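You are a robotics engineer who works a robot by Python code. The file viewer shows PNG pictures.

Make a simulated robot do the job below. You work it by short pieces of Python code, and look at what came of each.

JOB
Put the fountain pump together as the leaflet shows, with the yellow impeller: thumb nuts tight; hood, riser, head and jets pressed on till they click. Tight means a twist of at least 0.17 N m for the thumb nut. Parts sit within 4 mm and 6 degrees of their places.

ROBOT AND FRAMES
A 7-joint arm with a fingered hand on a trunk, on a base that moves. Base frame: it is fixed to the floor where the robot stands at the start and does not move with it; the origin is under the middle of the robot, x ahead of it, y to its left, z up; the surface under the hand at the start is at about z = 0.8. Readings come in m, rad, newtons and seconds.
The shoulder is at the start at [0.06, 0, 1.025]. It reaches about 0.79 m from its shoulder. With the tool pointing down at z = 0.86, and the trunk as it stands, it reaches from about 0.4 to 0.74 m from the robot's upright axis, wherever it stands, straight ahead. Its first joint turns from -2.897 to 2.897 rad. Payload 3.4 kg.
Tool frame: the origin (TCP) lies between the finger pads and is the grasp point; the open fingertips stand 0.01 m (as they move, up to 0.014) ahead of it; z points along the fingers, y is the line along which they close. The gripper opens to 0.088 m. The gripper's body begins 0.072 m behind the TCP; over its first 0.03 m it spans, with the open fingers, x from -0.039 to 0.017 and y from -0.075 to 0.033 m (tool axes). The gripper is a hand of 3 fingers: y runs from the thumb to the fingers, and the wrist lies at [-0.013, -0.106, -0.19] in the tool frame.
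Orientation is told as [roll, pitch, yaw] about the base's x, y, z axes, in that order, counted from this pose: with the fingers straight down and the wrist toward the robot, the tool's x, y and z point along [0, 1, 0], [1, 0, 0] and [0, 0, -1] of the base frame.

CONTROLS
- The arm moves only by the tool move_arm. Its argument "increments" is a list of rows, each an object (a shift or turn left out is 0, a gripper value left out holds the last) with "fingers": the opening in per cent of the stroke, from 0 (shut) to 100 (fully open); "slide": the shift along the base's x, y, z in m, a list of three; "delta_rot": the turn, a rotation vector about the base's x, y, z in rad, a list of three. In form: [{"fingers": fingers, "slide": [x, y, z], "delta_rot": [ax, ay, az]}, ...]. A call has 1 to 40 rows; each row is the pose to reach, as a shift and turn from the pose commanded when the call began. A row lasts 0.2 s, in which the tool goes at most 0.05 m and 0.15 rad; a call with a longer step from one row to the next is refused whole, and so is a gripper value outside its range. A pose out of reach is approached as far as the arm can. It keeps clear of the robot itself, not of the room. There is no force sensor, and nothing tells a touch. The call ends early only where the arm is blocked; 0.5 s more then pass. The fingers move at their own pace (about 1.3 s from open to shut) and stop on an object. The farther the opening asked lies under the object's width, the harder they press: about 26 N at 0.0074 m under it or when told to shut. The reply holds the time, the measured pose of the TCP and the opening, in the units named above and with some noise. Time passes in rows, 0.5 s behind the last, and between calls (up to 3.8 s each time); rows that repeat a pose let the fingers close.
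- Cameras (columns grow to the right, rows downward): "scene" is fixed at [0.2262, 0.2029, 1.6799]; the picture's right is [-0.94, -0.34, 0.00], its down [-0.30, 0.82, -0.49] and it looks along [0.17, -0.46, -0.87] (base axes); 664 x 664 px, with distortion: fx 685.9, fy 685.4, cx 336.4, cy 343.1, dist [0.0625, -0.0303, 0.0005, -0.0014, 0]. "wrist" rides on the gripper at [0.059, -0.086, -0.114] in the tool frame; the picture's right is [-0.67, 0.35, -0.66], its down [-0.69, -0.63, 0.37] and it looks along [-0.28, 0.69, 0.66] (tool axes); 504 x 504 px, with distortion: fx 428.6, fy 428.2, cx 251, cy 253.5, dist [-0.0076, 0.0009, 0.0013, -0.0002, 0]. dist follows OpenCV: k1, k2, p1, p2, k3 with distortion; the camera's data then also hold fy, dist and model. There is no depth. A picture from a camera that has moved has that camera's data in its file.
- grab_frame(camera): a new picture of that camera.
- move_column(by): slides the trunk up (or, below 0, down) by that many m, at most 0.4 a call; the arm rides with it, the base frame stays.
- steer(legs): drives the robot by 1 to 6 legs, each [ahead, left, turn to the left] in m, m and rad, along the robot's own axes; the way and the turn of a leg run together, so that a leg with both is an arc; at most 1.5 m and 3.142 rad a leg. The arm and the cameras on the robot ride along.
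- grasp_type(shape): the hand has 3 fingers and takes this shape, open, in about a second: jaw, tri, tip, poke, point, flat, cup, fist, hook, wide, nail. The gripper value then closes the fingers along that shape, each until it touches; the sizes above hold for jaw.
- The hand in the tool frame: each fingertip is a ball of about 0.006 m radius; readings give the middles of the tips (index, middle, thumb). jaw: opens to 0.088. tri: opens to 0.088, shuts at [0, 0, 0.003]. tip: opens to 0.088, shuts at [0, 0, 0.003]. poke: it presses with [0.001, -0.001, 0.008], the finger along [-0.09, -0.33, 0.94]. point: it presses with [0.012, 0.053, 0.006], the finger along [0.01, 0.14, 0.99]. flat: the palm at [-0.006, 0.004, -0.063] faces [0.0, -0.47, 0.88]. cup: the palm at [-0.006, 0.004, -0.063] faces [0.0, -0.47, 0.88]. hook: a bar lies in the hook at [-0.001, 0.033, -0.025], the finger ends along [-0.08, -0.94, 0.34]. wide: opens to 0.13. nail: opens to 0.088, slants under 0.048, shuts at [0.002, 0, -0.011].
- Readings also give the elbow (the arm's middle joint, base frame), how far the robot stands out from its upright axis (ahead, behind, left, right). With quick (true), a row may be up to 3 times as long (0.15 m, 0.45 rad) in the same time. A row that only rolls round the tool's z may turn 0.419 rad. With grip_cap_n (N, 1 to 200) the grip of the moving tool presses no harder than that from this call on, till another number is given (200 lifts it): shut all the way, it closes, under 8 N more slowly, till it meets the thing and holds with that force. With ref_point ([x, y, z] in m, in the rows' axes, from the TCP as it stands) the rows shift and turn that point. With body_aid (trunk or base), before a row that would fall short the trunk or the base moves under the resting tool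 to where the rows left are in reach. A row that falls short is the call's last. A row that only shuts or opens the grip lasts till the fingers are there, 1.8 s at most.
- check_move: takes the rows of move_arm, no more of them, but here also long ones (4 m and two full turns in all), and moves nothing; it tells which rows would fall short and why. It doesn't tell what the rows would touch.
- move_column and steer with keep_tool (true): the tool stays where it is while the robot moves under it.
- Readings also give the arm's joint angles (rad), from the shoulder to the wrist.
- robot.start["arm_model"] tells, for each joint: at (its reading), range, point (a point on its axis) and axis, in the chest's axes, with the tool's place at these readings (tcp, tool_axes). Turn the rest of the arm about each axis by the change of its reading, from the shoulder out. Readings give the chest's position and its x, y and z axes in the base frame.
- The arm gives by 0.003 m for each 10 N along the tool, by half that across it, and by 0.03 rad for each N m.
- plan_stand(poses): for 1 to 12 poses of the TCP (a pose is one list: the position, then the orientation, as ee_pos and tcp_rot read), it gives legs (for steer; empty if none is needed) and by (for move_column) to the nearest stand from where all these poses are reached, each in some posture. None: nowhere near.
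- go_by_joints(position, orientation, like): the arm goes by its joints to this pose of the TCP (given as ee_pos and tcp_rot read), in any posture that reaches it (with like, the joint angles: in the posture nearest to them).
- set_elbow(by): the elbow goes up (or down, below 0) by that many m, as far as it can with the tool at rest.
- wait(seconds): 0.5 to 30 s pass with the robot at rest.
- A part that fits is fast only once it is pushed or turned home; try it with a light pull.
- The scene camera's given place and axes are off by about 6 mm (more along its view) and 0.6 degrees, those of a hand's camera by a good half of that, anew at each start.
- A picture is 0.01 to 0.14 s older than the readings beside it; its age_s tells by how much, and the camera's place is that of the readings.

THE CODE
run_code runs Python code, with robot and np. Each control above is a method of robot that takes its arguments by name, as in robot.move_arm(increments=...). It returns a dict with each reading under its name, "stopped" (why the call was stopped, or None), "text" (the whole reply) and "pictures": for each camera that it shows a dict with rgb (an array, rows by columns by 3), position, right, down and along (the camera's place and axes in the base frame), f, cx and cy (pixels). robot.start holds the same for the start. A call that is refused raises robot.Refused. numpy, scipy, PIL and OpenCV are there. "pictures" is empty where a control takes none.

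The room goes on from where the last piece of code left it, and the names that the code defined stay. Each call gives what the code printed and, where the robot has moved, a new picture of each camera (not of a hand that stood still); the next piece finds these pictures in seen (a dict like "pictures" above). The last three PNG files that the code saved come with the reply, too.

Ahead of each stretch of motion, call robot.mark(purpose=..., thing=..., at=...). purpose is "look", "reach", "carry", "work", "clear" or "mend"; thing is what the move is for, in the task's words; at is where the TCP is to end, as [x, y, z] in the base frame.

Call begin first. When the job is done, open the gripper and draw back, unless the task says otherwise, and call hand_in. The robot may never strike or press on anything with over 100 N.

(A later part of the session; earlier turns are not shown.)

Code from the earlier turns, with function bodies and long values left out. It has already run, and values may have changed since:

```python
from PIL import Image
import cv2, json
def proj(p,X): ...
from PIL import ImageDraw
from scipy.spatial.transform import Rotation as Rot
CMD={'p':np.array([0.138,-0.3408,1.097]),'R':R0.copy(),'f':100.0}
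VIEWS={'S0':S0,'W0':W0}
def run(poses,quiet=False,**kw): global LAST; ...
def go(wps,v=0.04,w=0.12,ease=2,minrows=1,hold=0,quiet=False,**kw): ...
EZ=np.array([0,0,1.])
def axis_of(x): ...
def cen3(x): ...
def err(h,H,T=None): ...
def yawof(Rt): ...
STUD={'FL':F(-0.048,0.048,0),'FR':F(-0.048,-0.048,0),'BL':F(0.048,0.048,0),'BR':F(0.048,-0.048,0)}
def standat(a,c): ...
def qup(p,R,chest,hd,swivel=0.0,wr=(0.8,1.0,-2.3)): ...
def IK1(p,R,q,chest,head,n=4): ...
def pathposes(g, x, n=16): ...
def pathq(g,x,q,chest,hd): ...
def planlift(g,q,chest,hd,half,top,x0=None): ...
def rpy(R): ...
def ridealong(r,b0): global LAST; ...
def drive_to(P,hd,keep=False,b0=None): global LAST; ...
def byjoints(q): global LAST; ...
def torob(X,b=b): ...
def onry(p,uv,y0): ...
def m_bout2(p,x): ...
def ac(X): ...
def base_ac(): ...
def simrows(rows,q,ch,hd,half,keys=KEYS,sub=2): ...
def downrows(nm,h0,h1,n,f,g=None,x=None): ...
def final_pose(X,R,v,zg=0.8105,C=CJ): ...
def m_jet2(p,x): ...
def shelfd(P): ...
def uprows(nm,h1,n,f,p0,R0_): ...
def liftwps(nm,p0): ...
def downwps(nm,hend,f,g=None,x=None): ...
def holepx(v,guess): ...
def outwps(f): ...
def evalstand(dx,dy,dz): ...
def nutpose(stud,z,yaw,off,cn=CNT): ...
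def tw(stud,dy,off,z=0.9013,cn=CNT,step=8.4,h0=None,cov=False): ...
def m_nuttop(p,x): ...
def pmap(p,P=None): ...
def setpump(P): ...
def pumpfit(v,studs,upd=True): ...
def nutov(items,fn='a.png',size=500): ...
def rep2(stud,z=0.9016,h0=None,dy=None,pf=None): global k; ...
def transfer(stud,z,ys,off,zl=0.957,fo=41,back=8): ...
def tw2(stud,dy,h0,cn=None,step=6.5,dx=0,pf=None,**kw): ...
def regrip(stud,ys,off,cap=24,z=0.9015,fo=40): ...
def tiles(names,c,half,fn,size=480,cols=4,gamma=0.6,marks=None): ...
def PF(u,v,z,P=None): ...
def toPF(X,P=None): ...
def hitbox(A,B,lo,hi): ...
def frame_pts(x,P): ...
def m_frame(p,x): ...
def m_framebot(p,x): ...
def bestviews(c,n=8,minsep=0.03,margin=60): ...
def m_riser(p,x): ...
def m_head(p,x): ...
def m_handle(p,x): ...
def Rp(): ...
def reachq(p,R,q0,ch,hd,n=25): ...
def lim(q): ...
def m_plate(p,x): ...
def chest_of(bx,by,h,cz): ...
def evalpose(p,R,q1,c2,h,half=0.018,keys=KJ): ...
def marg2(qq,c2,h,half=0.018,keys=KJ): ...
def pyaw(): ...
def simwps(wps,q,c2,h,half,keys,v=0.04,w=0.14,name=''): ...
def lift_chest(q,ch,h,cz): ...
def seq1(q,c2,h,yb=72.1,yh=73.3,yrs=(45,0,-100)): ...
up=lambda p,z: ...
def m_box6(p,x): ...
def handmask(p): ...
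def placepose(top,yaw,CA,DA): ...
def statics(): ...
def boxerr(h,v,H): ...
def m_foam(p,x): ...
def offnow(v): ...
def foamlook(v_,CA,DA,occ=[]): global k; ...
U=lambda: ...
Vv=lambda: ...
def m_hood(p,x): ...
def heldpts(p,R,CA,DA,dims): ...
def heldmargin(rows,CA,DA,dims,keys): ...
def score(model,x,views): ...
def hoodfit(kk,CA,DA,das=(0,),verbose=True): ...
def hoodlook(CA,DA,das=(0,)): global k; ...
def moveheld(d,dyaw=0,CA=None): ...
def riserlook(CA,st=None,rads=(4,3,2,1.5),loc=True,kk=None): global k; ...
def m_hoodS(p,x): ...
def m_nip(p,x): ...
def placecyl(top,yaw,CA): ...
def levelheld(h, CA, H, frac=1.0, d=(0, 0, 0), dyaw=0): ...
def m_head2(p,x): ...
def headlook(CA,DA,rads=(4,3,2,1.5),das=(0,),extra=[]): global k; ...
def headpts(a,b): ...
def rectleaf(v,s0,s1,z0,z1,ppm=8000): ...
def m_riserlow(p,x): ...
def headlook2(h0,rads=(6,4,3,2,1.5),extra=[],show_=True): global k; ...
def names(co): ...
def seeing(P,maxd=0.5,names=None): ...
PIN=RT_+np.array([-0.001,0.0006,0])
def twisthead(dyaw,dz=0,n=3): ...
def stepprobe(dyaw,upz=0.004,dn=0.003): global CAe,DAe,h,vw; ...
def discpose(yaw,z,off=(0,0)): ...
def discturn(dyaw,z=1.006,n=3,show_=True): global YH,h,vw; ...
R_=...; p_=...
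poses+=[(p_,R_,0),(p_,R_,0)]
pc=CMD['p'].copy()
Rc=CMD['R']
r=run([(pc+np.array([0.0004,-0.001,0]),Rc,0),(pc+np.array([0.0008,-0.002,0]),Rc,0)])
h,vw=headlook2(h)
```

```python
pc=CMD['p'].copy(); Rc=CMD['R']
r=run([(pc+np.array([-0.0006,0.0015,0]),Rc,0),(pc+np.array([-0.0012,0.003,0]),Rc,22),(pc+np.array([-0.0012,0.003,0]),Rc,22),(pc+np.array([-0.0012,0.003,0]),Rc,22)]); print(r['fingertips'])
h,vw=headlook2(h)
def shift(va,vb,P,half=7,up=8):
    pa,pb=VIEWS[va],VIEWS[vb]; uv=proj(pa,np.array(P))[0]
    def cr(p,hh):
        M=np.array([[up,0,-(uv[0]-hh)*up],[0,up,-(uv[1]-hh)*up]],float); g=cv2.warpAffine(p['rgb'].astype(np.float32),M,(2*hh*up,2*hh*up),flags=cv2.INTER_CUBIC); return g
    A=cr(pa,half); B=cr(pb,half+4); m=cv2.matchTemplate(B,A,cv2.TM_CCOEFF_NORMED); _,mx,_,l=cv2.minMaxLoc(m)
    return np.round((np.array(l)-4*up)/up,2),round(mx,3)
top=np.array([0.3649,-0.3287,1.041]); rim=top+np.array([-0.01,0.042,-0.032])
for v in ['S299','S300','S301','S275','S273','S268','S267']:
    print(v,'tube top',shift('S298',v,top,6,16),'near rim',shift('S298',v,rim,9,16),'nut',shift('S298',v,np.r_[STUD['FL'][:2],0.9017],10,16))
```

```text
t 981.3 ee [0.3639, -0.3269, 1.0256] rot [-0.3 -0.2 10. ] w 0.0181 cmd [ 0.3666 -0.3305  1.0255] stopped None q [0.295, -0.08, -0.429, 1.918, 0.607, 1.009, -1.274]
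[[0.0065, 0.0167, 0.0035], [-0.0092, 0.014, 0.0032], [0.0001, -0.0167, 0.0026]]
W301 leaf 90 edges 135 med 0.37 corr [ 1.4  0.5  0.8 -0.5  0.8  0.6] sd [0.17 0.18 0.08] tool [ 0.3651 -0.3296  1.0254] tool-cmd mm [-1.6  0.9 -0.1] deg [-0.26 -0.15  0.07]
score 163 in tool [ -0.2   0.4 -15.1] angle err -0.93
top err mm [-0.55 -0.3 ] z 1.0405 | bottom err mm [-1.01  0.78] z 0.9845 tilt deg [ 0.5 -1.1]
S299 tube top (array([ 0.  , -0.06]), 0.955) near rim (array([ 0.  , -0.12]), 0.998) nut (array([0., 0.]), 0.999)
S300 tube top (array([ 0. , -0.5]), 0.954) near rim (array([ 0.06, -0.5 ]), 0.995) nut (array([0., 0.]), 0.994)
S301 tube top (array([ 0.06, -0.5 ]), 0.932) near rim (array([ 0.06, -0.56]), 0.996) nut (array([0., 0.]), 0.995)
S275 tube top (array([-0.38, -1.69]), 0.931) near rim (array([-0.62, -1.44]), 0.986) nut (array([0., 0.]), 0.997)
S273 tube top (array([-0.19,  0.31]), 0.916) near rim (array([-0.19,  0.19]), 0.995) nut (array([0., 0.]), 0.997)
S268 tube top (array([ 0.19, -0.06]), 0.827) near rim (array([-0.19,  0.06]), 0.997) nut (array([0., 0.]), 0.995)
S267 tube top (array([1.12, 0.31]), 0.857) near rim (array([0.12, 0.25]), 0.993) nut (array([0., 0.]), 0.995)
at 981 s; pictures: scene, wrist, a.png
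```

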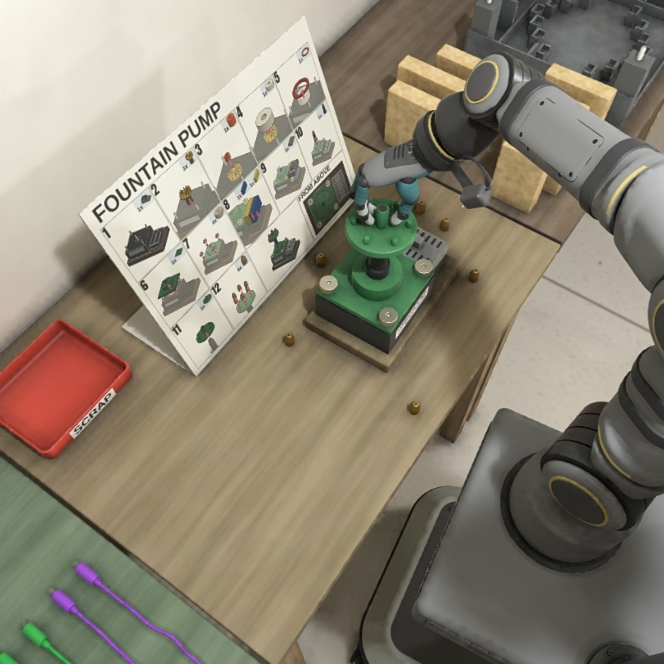

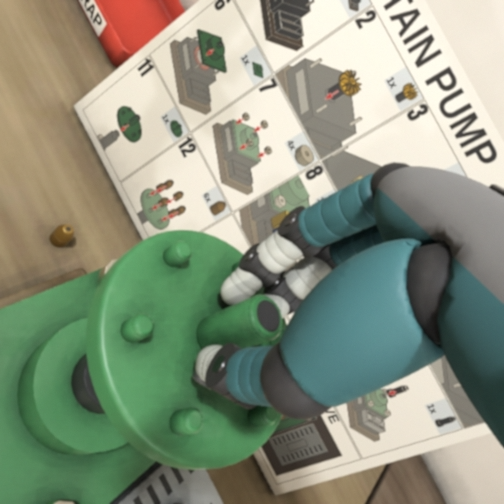

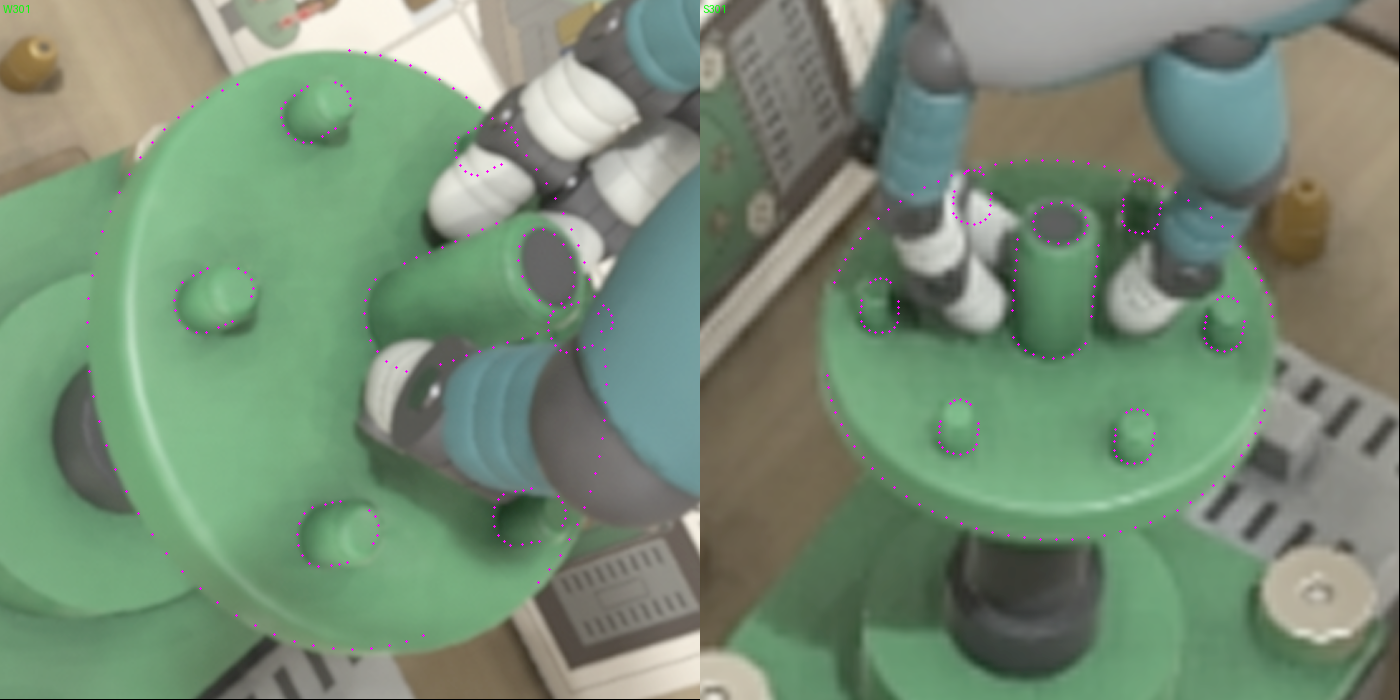

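```python
robot.mark(purpose='mend',thing='head',at=[0.365,-0.329,1.052])
Rc=CMD['R']; cc=np.array([0.3660,-0.3290,0])
poses=[(cc+EZ*1.0255,Rc,22),(cc+EZ*1.0255,Rc,0),(cc+EZ*1.028,Rc,0)]
N_=14
for i in range(N_):
    a_=2*np.pi*(i+1)/6; rr=0.003*min(1,(i+1)/2,(N_-i)/2)
    poses.append((cc+np.array([rr*np.cos(a_),rr*np.sin(a_),1.030+0.0075*(i+1)/N_]),Rc,0))
r=run(poses,grip_cap_n=14,quiet=True); F_=(r['ee_pos'][2]-CMD['p'][2])/0.0003; print('F',F_,r['fingertips'])
if F_>-12:
    r=run([(cc+EZ*z,Rc,0) for z in (1.040,1.044,1.049,1.052)])
    h=dict(h,z=r['ee_pos'][2]+0.015,x=0.3655,y=-0.3285,tx=0.,ty=0.)
    CAe=(np.array([-0.0016,0.0003,-0.015]),np.array([-0.02,0.02,-1.])); DAe=h['a']-np.radians(10)
    h,CAe,DAe,vw=headlook(CAe,DAe,rads=(9,6,4,3,2,1.5),das=(-4,0,4)); err(h,0.056,PIN)
```

```text
F 0.0 [[0.0054, 0.0082, 0.0032], [-0.01, 0.0097, 0.0035], [-0.0003, -0.0104, 0.0023]]
t 987.2 ee [0.3624, -0.3265, 1.0504] rot [-0.2 -0.1 10. ] w 0.0081 cmd [ 0.366 -0.329  1.052] stopped None q [0.293, -0.099, -0.422, 1.855, 0.571, 1.072, -1.213]
W302 leaf 90 edges 143 med 0.38 corr [ 1.2  0.9  0.6 -0.7 -0.3  0.8] sd [0.18 0.19 0.09] tool [ 0.364  -0.3288  1.0506] tool-cmd mm [-2.   0.2 -1.4] deg [-0.23 -0.09  0.07]
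score 149 in tool [ -2.7   0.4 -14.3] [-0.01   0.046 -0.999] da -54.06 angle err -1.47 tips [[6.2, 8.1, 3.3], [-10.0, 9.7, 3.5], [-0.1, -9.9, 2.1]]
top err mm [-0.22 -2.61] z 1.0649 | bottom err mm [-2.78 -2.72] z 1.009 tilt deg [2.6 0.1]
at 987 s; pictures: scene, wrist, a.png
```

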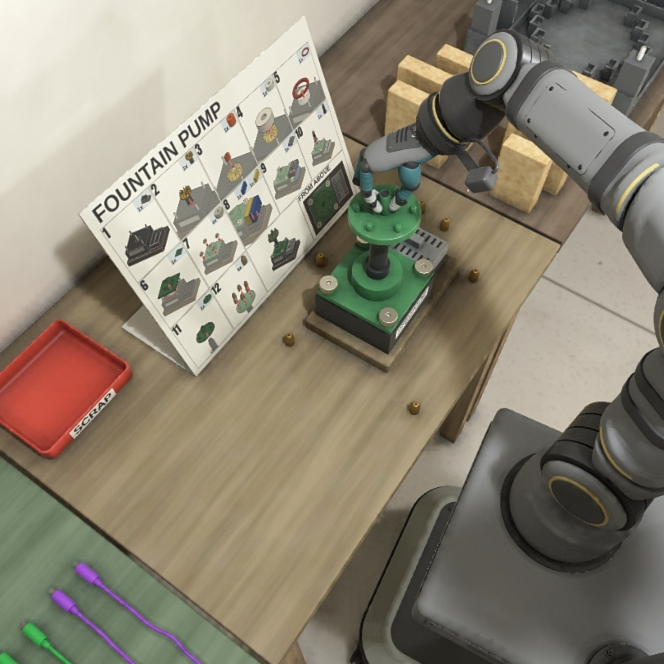

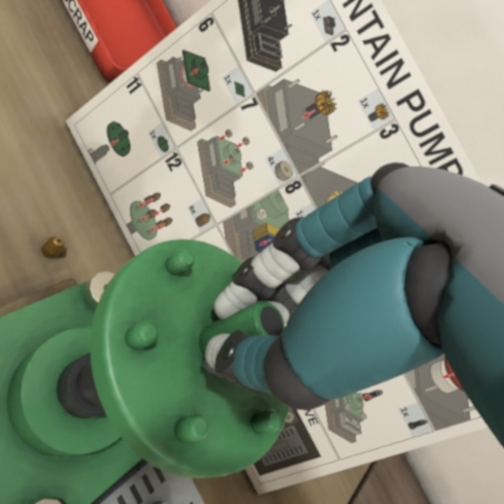

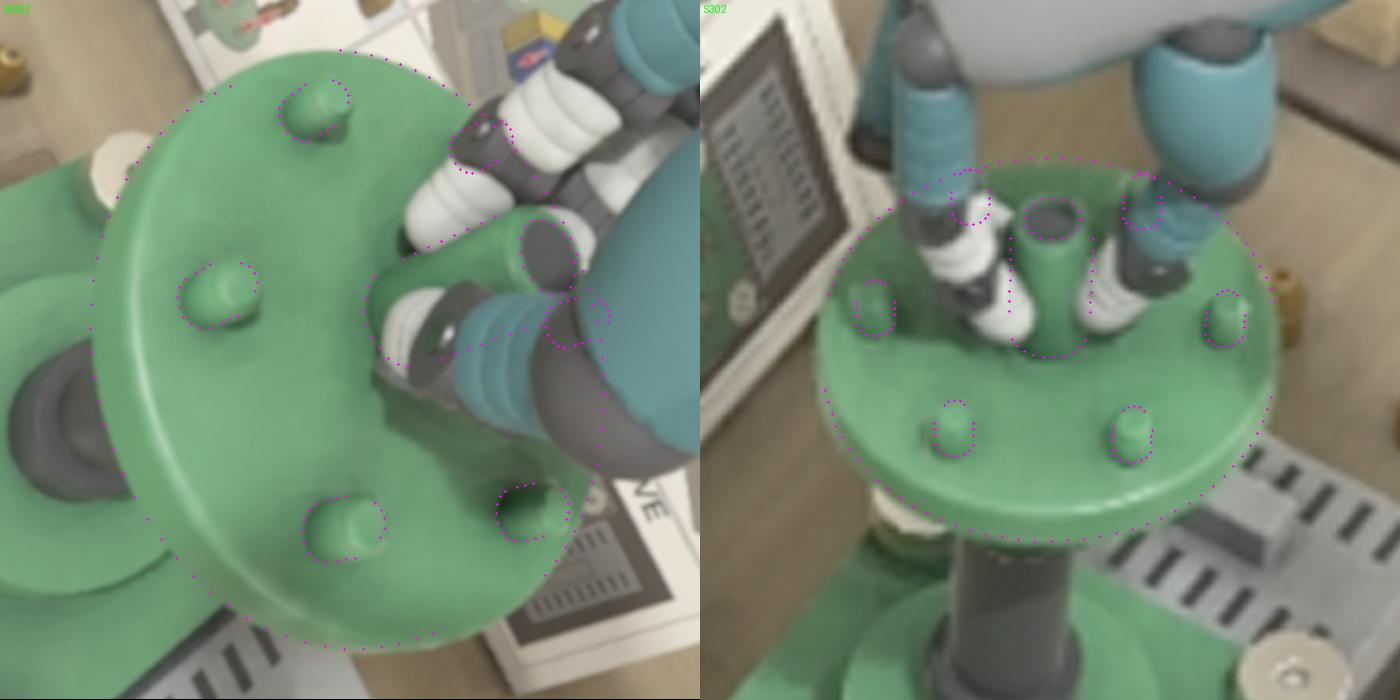

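```python
def angerr(h): return (np.degrees(h['a'])-pyaw()-90+30)%60-30
def pinat(yaw): return PIN+np.array([0.00025,-0.0005,0])*float(np.clip((yaw-12)/22,0,1))
def hover(ang,lift=False):
    global h,CAe,DAe,vw
    dy=(ang-angerr(h)+30)%60-30; yaw=np.degrees(yawof(CMD['R']))+dy
    e_=cen3(h)-0.056*axis_of(h)-pinat(yaw)
    if lift:   # from the wedged pose: keep the grip's own (free) lean
        pc=CMD['p'].copy(); Rc=CMD['R']; hfree=HOV['pose']; 
        poses=[(np.r_[pc[:2],hfree[0][2]+dz],Rc,0) for dz in (-0.005,0.0,0.006)]
        bt=HOV['CA'][0]-HOV['CA'][1]*0.056; b=hfree[0]+hfree[1]@bt+HOV['corr']; dy=(ang-HOV['ang']+30)%60-30
        for fr,dz in ((0.3,0.010),(0.7,0.009),(1.0,0.004),(1.0,0.0)):
            Rr=Rot.from_rotvec(EZ*np.radians(dy*fr)).as_matrix()@hfree[1]; poses.append((b+EZ*dz-Rr@bt,Rr,0))
        r=run(poses,quiet=True); CAe=HOV['CA']; DAe=HOV['DA']
    else:
        p1_,R1_=levelheld(h,CAe,0.056,1.0,d=(-e_[0],-e_[1],0.003-e_[2]),dyaw=dy)
        r=go([(p1_,R1_,0)],v=0.006,w=0.08,minrows=3,quiet=True)
    h,CAe,DAe,vw=headlook(CAe,DAe,rads=(6,4,3,2,1.5),das=(-3,0,3)); return err(h,0.056,pinat(np.degrees(yawof(CMD['R']))))
def enter(e_,depth=0.0075):
    global h,CAe,DAe,vw,HOV
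    p1_,R1_=levelheld(h,CAe,0.056,1.0,d=(-1.15*e_[0],-1.15*e_[1],0))
    HOV=dict(pose=(p1_+EZ*(0.003-e_[2]),R1_),CA=CAe,DA=DAe,ang=angerr(h),corr=np.zeros(3))
    D_=e_[2]+depth
    poses=[(p1_,R1_,0),(p1_-EZ*0.001,R1_,0)]+[(p1_-EZ*D_*f_,R1_,0) for f_ in (0.3,0.55,0.8,1.0)]
    r=run(poses,quiet=True); F_=(r['ee_pos'][2]-CMD['p'][2])/0.0003; print('hand yaw',round(np.degrees(r['tcp_rot'][2]),1),'F',round(F_,1))
    h,CAe,DAe,vw=headlook(CAe,DAe,rads=(5,3,2,1.5),das=(-3,0,3)); e2_=err(h,0.056,PIN); return F_,e2_
robot.mark(purpose='mend',thing='head',at=[0.365,-0.328,1.033])
e_=hover(11)
F_,e2_=enter(e_)
```

```text
W303 leaf 90 edges 124 med 0.36 corr [-0.1  0.   1.5  3.4 -0.4  0. ] sd [0.19 0.17 0.08] tool [ 0.3652 -0.3259  1.0434] tool-cmd mm [-1.2  0.6 -0. ] deg [ 0.1  -0.   -0.18]
score 154 in tool [ -3.    0.7 -13.8] [-0.016  0.045 -0.999] da -53.9 angle err 10.93 tips [[6.2, 8.1, 3.3], [-10.0, 9.7, 3.5], [-0.1, -9.9, 2.1]]
top err mm [1.26 0.43] z 1.0573 | bottom err mm [1.1  0.77] z 1.0013 tilt deg [ 0.2 -0.4]
hand yaw 22.3 F 12.2
W304 leaf 90 edges 122 med 0.35 corr [ 0.5  0.1  0.5 -1.4  1.2  0.8] sd [0.18 0.17 0.08] tool [ 0.3633 -0.3269  1.0348] tool-cmd mm [-1.7  0.2  2.8] deg [ 0.06 -0.18 -0.01]
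score 143 in tool [ -3.1   0.6 -14.3] [-0.024  0.033 -0.999] da -53.95 angle err 11.08 tips [[6.2, 8.1, 3.3], [-10.0, 9.7, 3.5], [-0.1, -9.9, 2.1]]
top err mm [-0.66 -0.8 ] z 1.0492 | bottom err mm [-0.01 -0.14] z 0.9932 tilt deg [-0.7 -0.7]
at 990 s; pictures: scene, wrist, a.png
```

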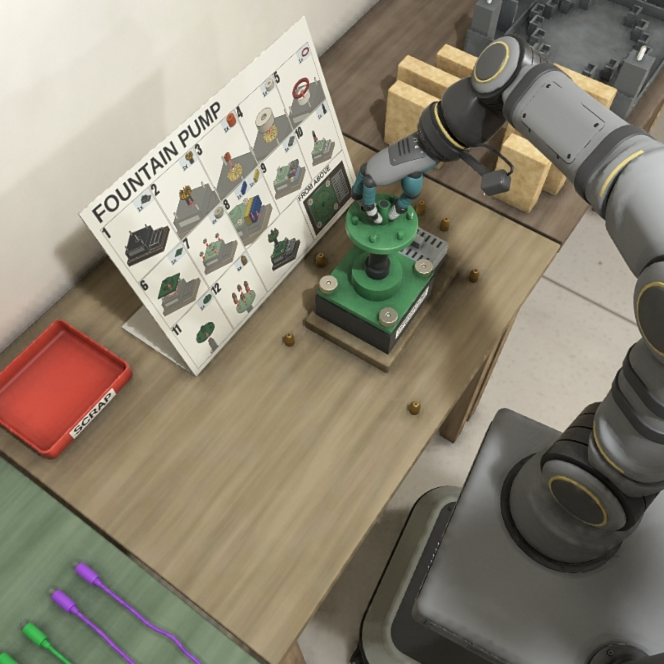

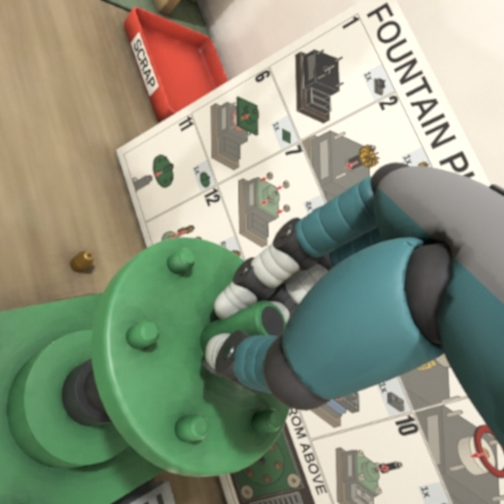

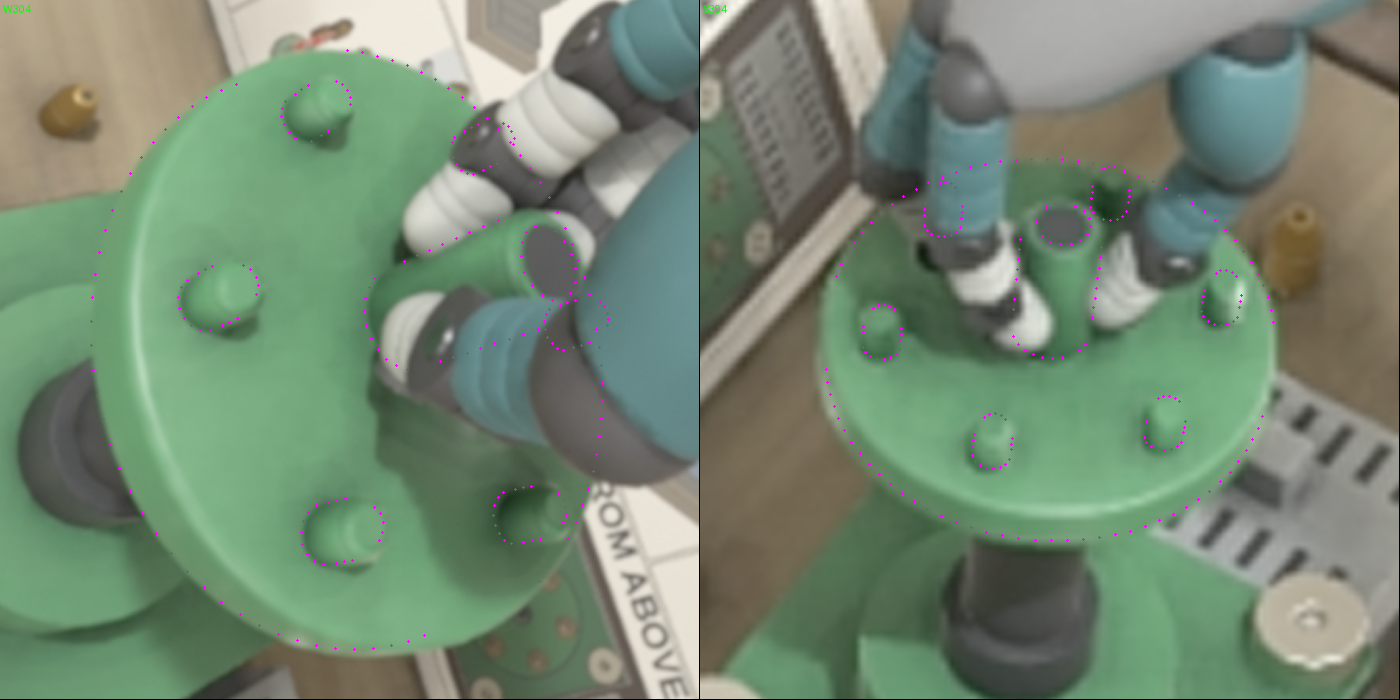

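```python
for ang in (22,32):
    e_=hover(ang,lift=True)
    F_,e2_=enter(e_)
    if e2_[2]<-0.0062 or F_<4: print('ran in'); break
```

```text
W305 leaf 90 edges 77 med 0.34 corr [ 0.6  0.9  0.5 -1.2  0.4  0.5] sd [0.18 0.13 0.07] tool [ 0.3636 -0.3269  1.0431] tool-cmd mm [-1.   0.5  0.5] deg [-0.08 -0.18 -0.18]
score 150 in tool [ -2.7   0.6 -14.2] [-0.004  0.048 -0.999] da -54.06 angle err 21.86 tips [[6.2, 8.1, 3.3], [-10.0, 9.7, 3.5], [-0.1, -9.9, 2.1]]
top err mm [-0.34  0.25] z 1.0574 | bottom err mm [ 0.12 -0.59] z 1.0014 tilt deg [-0.5  0.9]
hand yaw 33.2 F 8.3
W306 leaf 90 edges 56 med 0.3 corr [ 0.8  0.7  0.4 -0.2  0.2  0.9] sd [0.18 0.14 0.07] tool [ 0.363  -0.3265  1.034 ] tool-cmd mm [-1.8  0.9  2.9] deg [-0.21  0.01 -0.2 ]
score 140 in tool [ -2.6   0.5 -14.8] [ 0.011  0.04  -0.999] da -53.84 angle err 22.03 tips [[6.2, 8.1, 3.3], [-10.0, 9.7, 3.5], [-0.1, -9.9, 2.1]]
top err mm [-0.76  0.05] z 1.0489 | bottom err mm [-0.14 -0.53] z 0.9929 tilt deg [-0.6  0.6]
W307 leaf 25 edges 45 med 0.24 corr [ 0.4  0.   0.7 -2.1  0.6 -0.8] sd [0.22 0.16 0.1 ] tool [ 0.3628 -0.3275  1.0413] tool-cmd mm [-1.6  0.1 -0.3] deg [-0.07  0.1   0.01]
score 154 in tool [ -3.9   0.2 -14.3] [-0.024  0.045 -0.999] da -54.38 angle err -28.18 tips [[3.4, 8.1, 3.8], [-10.0, 9.7, 3.5], [-1.1, -11.2, 1.7]]
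top err mm [-0.05 -1.38] z 1.0556 | bottom err mm [-1.02 -0.5 ] z 0.9996 tilt deg [ 1.  -0.9]
hand yaw 43.7 F 7.8
W308 leaf 26 edges 48 med 0.3 corr [ 0.7  0.5  1.1 -1.9 -0.4 -1.2] sd [0.21 0.15 0.1 ] tool [ 0.3652 -0.3259  1.0344] tool-cmd mm [0.3 0.4 2.6] deg [-0.12  0.2   0.05]
score 154 in tool [ -4.    1.1 -14.7] [-0.044  0.094 -0.995] da -53.31 angle err -27.01 tips [[5.5, 8.5, 3.3], [-10.0, 9.7, 3.5], [-1.0, -9.9, 3.2]]
top err mm [3.06 0.5 ] z 1.0492 | bottom err mm [ 0.19 -0.59] z 0.9933 tilt deg [2.9 1.1]
at 996 s; pictures: scene, wrist, a.png
```

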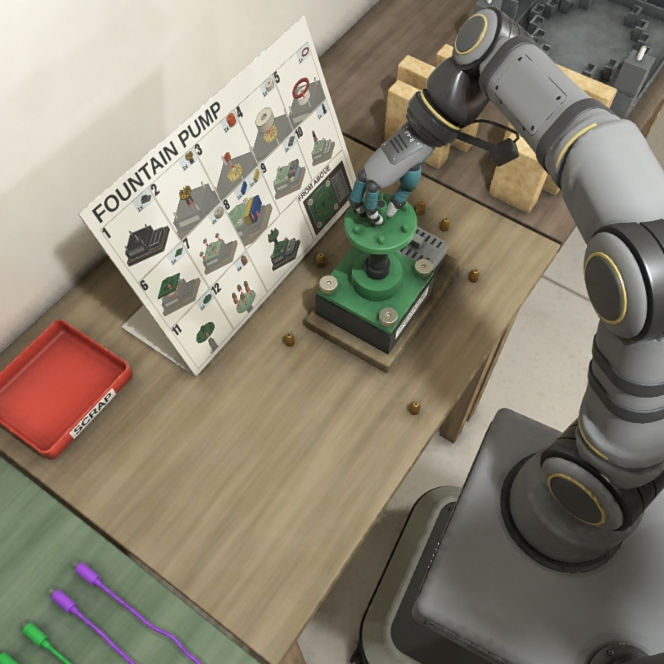

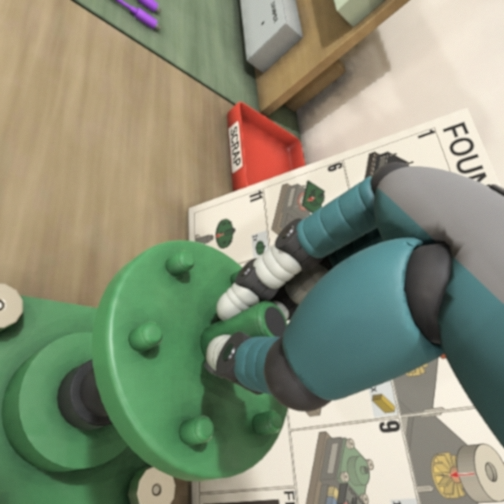

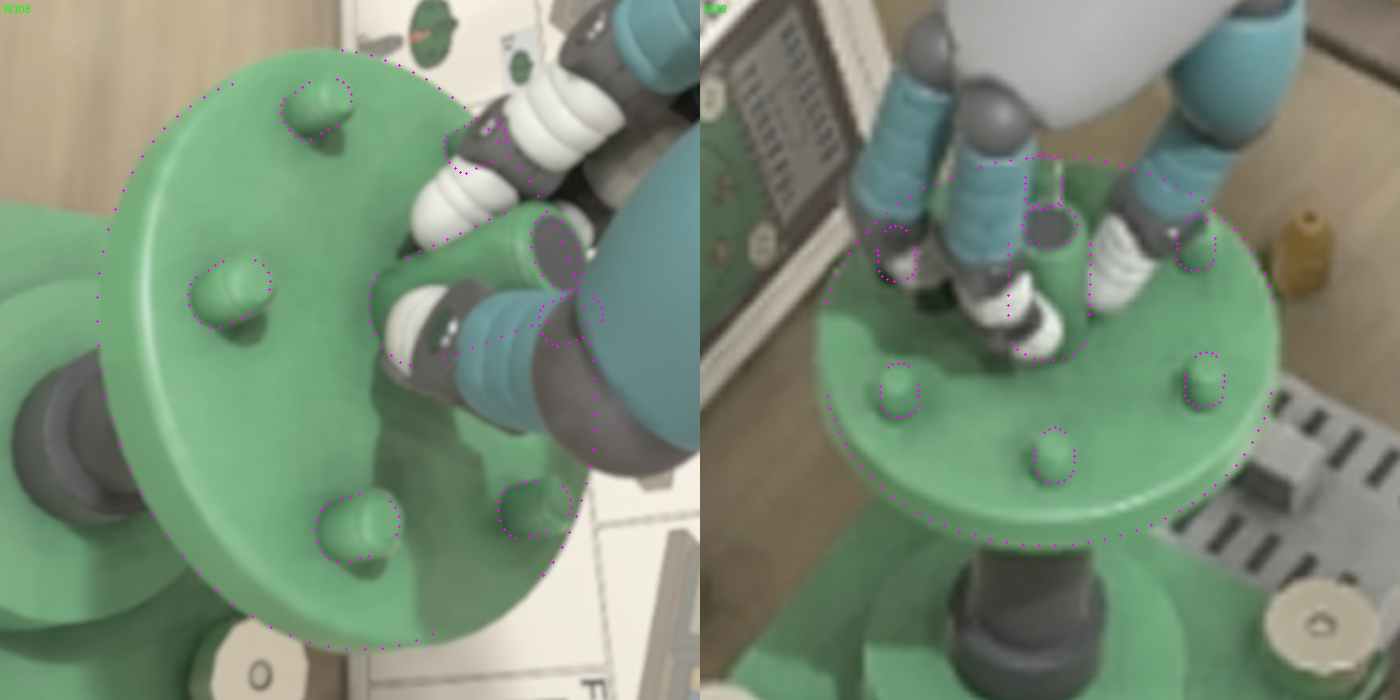

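```python
for ang in (43,52):
    e_=hover(ang,lift=True)
    F_,e2_=enter(e_)
    if e2_[2]<-0.0062 or F_<4: print('ran in'); break
```

```text
W309 leaf 10 edges 78 med 0.33 corr [ 0.8  0.1  0.6 -0.6  0.   0.2] sd [0.25 0.19 0.13] tool [ 0.3647 -0.3269  1.0424] tool-cmd mm [ 0.4 -0.1  0. ] deg [-0.08 -0.22  0.11]
score 149 in tool [ -3.7   0.9 -14. ] [-0.028  0.062 -0.998] da -53.28 angle err -15.73 tips [[5.5, 8.5, 3.3], [-10.0, 9.7, 3.5], [-1.3, -10.9, 2.0]]
top err mm [2.36 0.52] z 1.0565 | bottom err mm [ 1.94 -0.12] z 1.0005 tilt deg [0.4 0.6]
hand yaw 55.1 F 6.9
W310 leaf 12 edges 70 med 0.35 corr [0.8 0.7 0.5 0.2 0.3 0.5] sd [0.24 0.19 0.14] tool [ 0.3612 -0.3266  1.0335] tool-cmd mm [-0.6  0.6  1.8] deg [-0.08 -0.22  0.14]
score 144 in tool [ -2.4   0.4 -14.5] [ 0.025  0.046 -0.999] da -55.74 angle err -18.15 tips [[5.5, 8.5, 3.3], [-9.5, 9.8, 2.3], [0.5, -10.8, 2.0]]
top err mm [-2.49  0.61] z 1.0481 | bottom err mm [ 0.41 -0.36] z 0.9921 tilt deg [-3.  1.]
W311 leaf 20 edges 48 med 0.26 corr [ 0.7  0.9  0.3  0.7 -0.1  0.5] sd [0.26 0.21 0.14] tool [ 0.3605 -0.327   1.0417] tool-cmd mm [-1.1  0.5 -0.5] deg [-0.2  -0.18  0.01]
score 155 in tool [ -3.    0.3 -14.3] [-0.004  0.047 -0.999] da -56.56 angle err -11.38 tips [[5.5, 8.5, 3.3], [-10.0, 9.9, 2.3], [0.5, -10.8, 2.0]]
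top err mm [-2.62  0.53] z 1.0561 | bottom err mm [-1.1   0.54] z 1.0001 tilt deg [-1.6 -0. ]
hand yaw 62.5 F 8.6
W312 leaf 17 edges 41 med 0.31 corr [ 0.3  0.6  1.1 -0.6  0.8  0.6] sd [0.26 0.21 0.14] tool [ 0.3626 -0.3273  1.0338] tool-cmd mm [-1.4  0.9  1.7] deg [-0.21 -0.3  -0.02]
score 160 in tool [ -3.3   0.9 -14.8] [-0.002  0.062 -0.998] da -56.15 angle err -11.07 tips [[5.5, 8.5, 3.3], [-10.0, 9.9, 2.3], [0.4, -10.6, 1.7]]
top err mm [0.54 0.13] z 1.0486 | bottom err mm [ 0.36 -0.7 ] z 0.9926 tilt deg [0.2 0.8]
at 1003 s; pictures: scene, wrist, a.png
```

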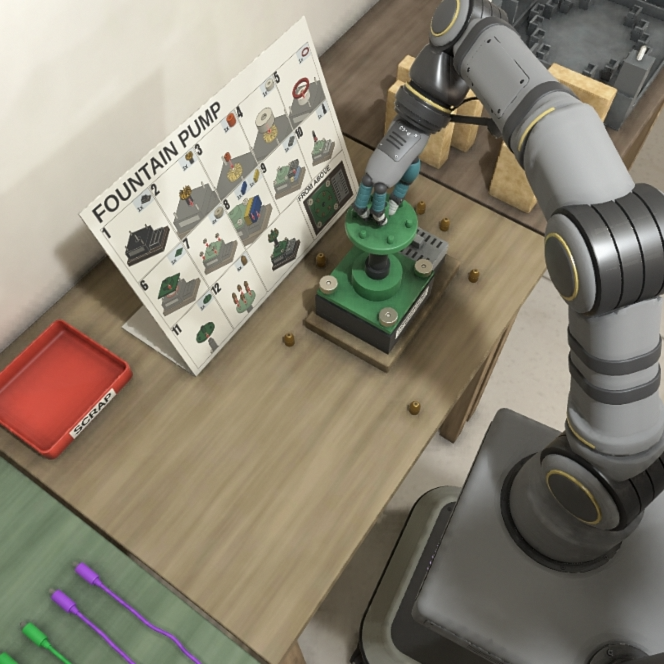

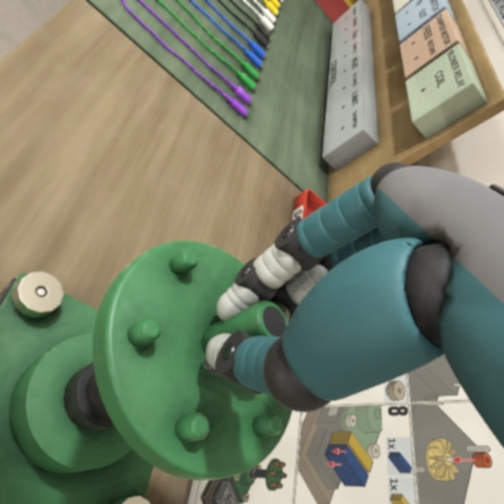

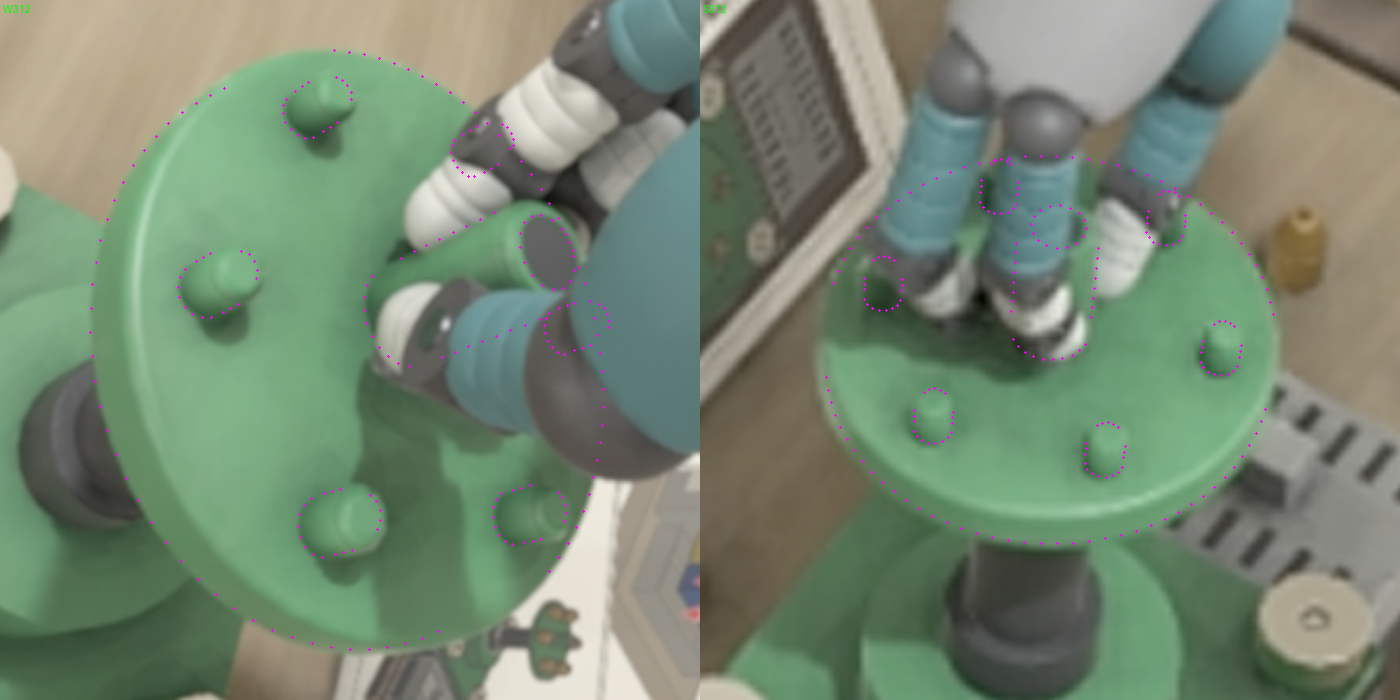

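View /workdir/runs/start0/top.png

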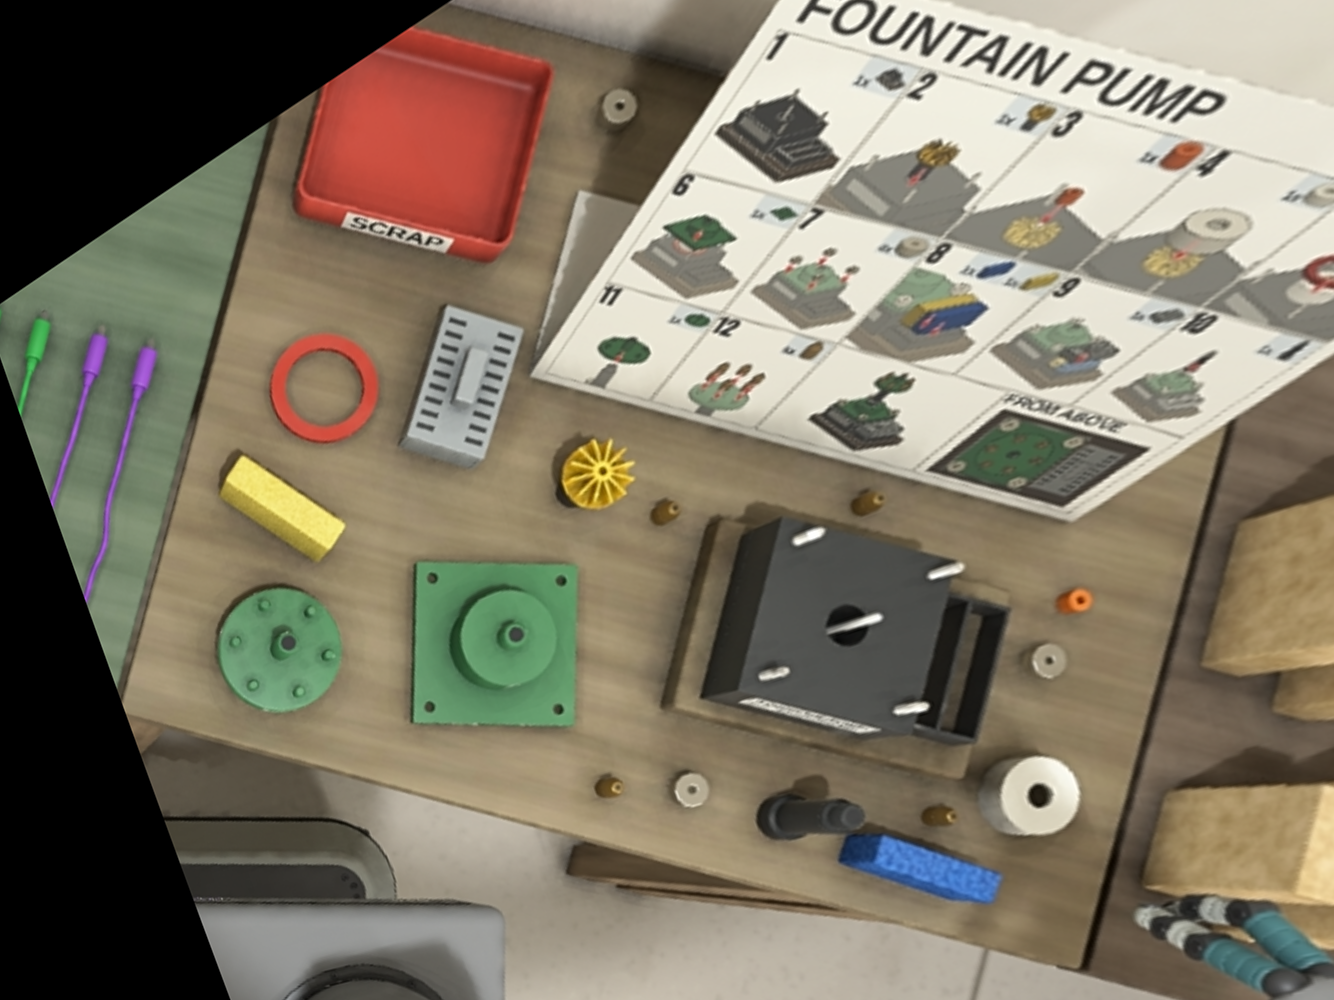

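View /workdir/runs/start0/leafw.png

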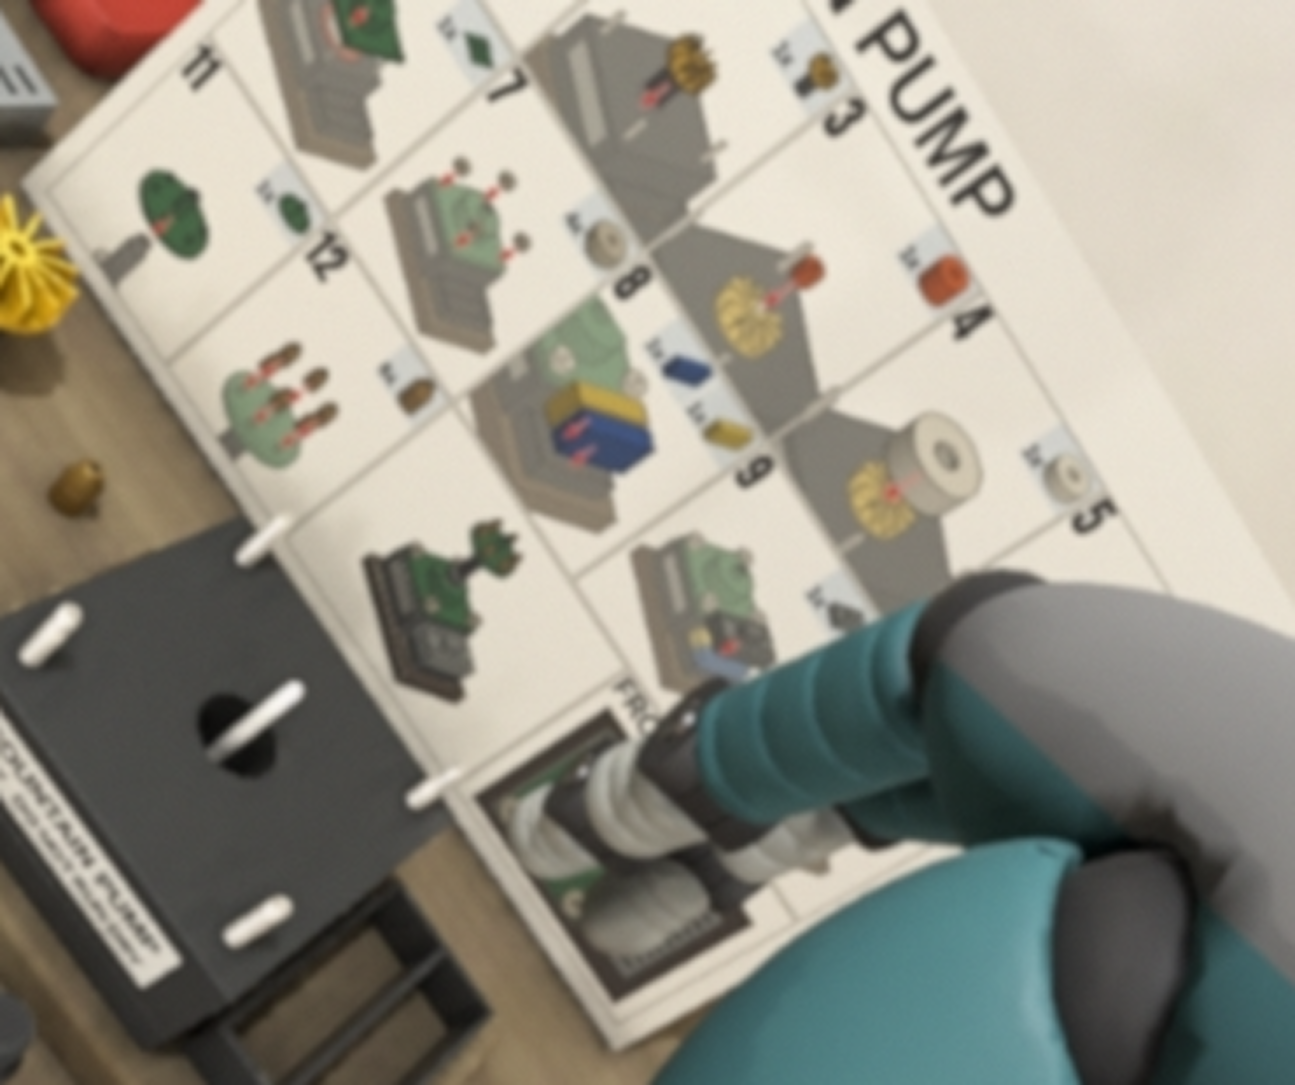

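```python
Image.fromarray(VIEWS['S0']['rgb']).resize((1328,1328),Image.LANCZOS).save('a.png')
print(robot.start['text'][:3000])
```

```text
t: 0.0
ee_pos: [0.137, -0.3398, 1.0971]
tcp_rot: [-0.002, 0.0, -0.002]
gripper_width: 0.0874
shape: jaw
fingertips: [[0.0044, 0.0482, 0.0014], [-0.0088, 0.0499, 0.003], [-0.0003, -0.0496, 0.0004]]
joint angles: [-0.154, -0.44, -1.463, 1.646, 0.192, 1.381, -1.356]
elbow: [-0.0422, -0.0502, 1.2625]
trunk travel left (down, up): [-0.498, 0.092]
robot x, y, heading: [-0.0004, -0.0008, 0.0]
stands out: [0.245, 0.245, 0.237, 0.395]
chest position: [-0.001, -0.0003, 1.0251]
chest axes: [[1.0, 0.0, 0.0011], [0.0, 1.0, 0.0], [-0.0011, 0.0, 1.0]]
at 1003 s; pictures: a.png
```

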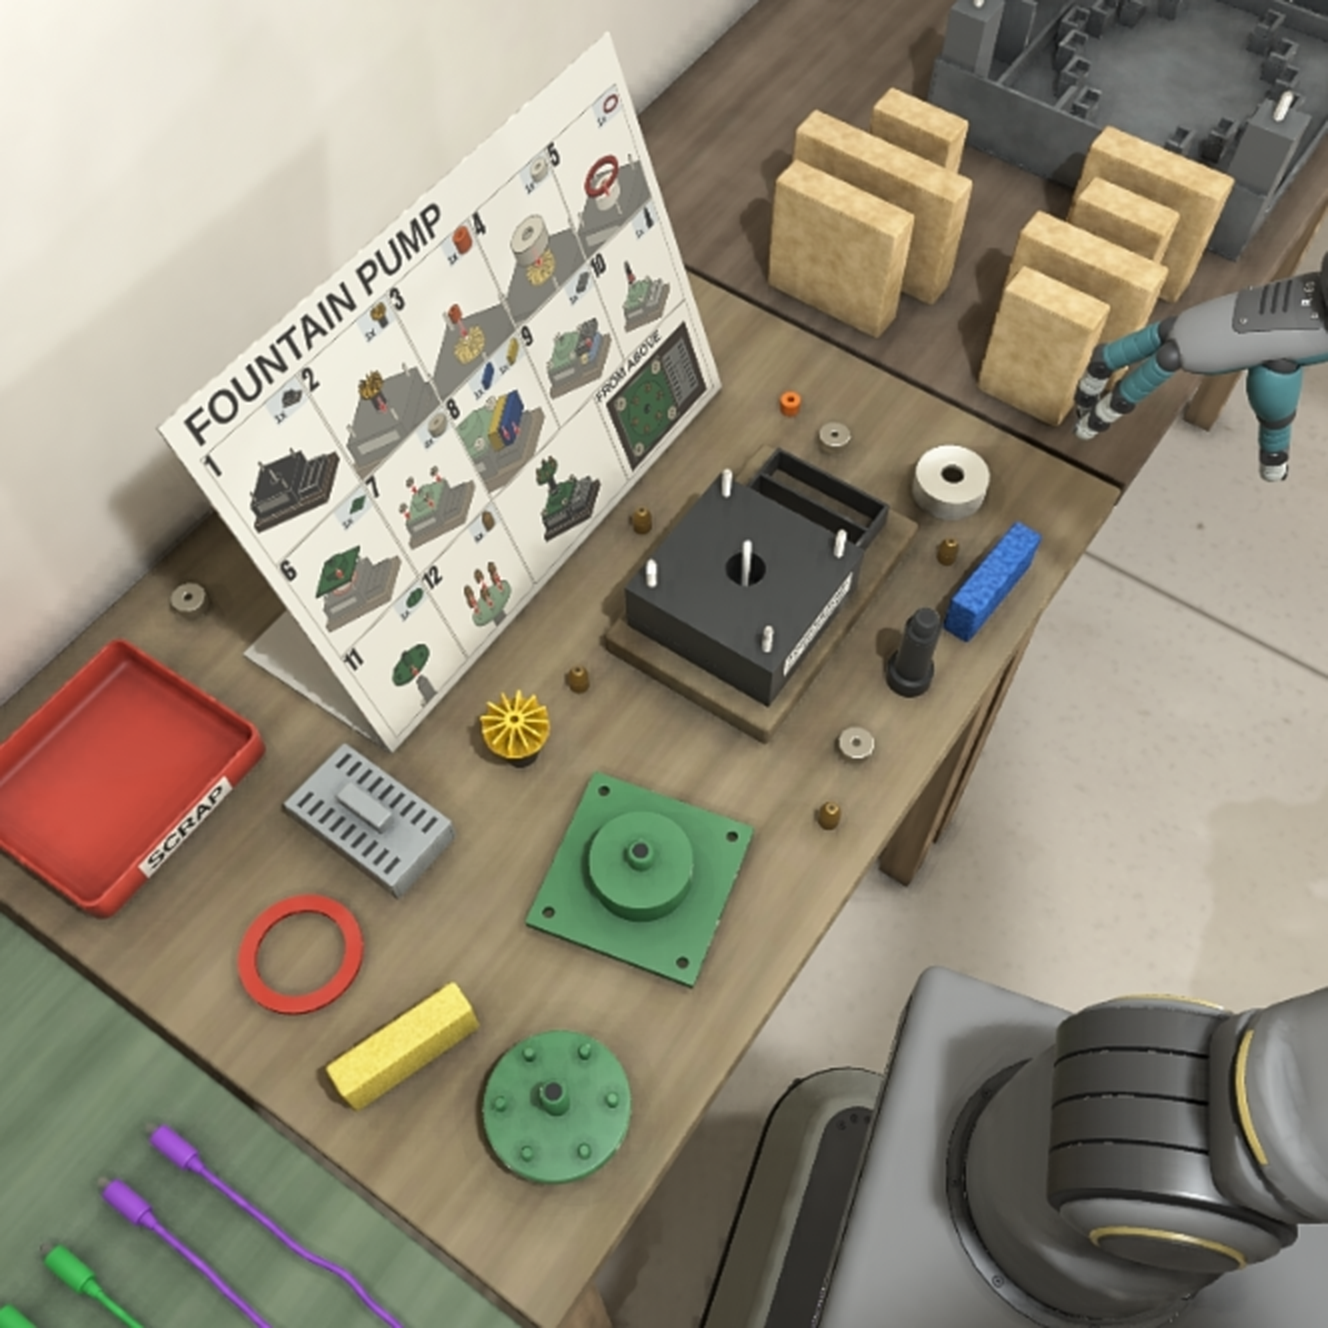

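```python
c_=[]
for P in ([0.68,-0.30,0.81],[0.66,-0.45,0.81],[0.64,-0.56,0.81],[0.72,-0.2,0.81]):
    A=[a for a in seeing(P,0.6) if VIEWS[a[0]]['position'][0]>0.5 ]; print(P,[(a[0],a[1],a[2]) for a in A][:20]); c_+=[a[0] for a in A]
c_=sorted(set(c_),key=lambda s:int(s[1:])); print(c_)
sel=c_[::max(1,len(c_)//8)][:8]
im=Image.new('RGB',(504*4,504*2))
for i,v in enumerate(sel):
    t_=Image.fromarray(VIEWS[v]['rgb'].astype(np.uint8)); ImageDraw.Draw(t_).text((3,3),v,fill=(0,255,0)); im.paste(t_,(504*(i%4),504*(i//4)))
im.save('a.png')
```

```text
[0.68, -0.3, 0.81] [('W137', np.float64(0.311), 37), ('W138', np.float64(0.259), 29), ('W139', np.float64(0.253), 27), ('W140', np.float64(0.252), 26), ('W141', np.float64(0.332), 39), ('W162', np.float64(0.463), 69), ('W163', np.float64(0.449), 74), ('W164', np.float64(0.198), 52), ('W165', np.float64(0.177), 46), ('W166', np.float64(0.176), 45), ('W169', np.float64(0.272), 35), ('W170', np.float64(0.259), 31), ('W171', np.float64(0.26), 30), ('W172', np.float64(0.26), 30), ('W173', np.float64(0.268), 34), ('W174', np.float64(0.268), 34), ('W177', np.float64(0.222), 45), ('W178', np.float64(0.197), 40), ('W179', np.float64(0.195), 39), ('W180', np.float64(0.207), 43)]
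[0.66, -0.45, 0.81] [('W137', np.float64(0.44), 25), ('W138', np.float64(0.395), 19), ('W141', np.float64(0.458), 27), ('W169', np.float64(0.178), 62), ('W170', np.float64(0.156), 58), ('W171', np.float64(0.155), 58), ('W172', np.float64(0.155), 58), ('W173', np.float64(0.17), 61), ('W174', np.float64(0.17), 61), ('W178', np.float64(0.131), 75), ('W179', np.float64(0.128), 75)]
[0.64, -0.56, 0.81] [('W137', np.float64(0.543), 20), ('W141', np.float64(0.56), 22)]
[0.72, -0.2, 0.81] [('W137', np.float64(0.234), 53), ('W138', np.float64(0.173), 47), ('W139', np.float64(0.164), 44), ('W140', np.float64(0.162), 43), ('W141', np.float64(0.258), 54), ('W162', np.float64(0.506), 58), ('W163', np.float64(0.488), 62), ('W164', np.float64(0.278), 34), ('W165', np.float64(0.263), 29), ('W166', np.float64(0.263), 28), ('W169', np.float64(0.366), 25), ('W170', np.float64(0.356), 22), ('W171', np.float64(0.357), 22), ('W172', np.float64(0.357), 22), ('W173', np.float64(0.362), 24), ('W174', np.float64(0.362), 24), ('W181', np.float64(0.514), 58)]
['W137', 'W138', 'W139', 'W140', 'W141', 'W162', 'W163', 'W164', 'W165', 'W166', 'W169', 'W170', 'W171', 'W172', 'W173', 'W174', 'W177', 'W178', 'W179', 'W180', 'W181']
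at 1003 s; pictures: none, as the robot has not moved
```

```python
im=Image.new('RGB',(660*3,660*2))
for i,v in enumerate(['W137','W141','W162','W163','W169','W177']):
    t_=Image.fromarray(VIEWS[v]['rgb'].astype(np.uint8)).resize((660,660),Image.LANCZOS); ImageDraw.Draw(t_).text((3,3),v,fill=(0,255,0)); im.paste(t_,(660*(i%3),660*(i//3)))
im.save('b.png')
```

```text
at 1003 s; pictures: b.png
```

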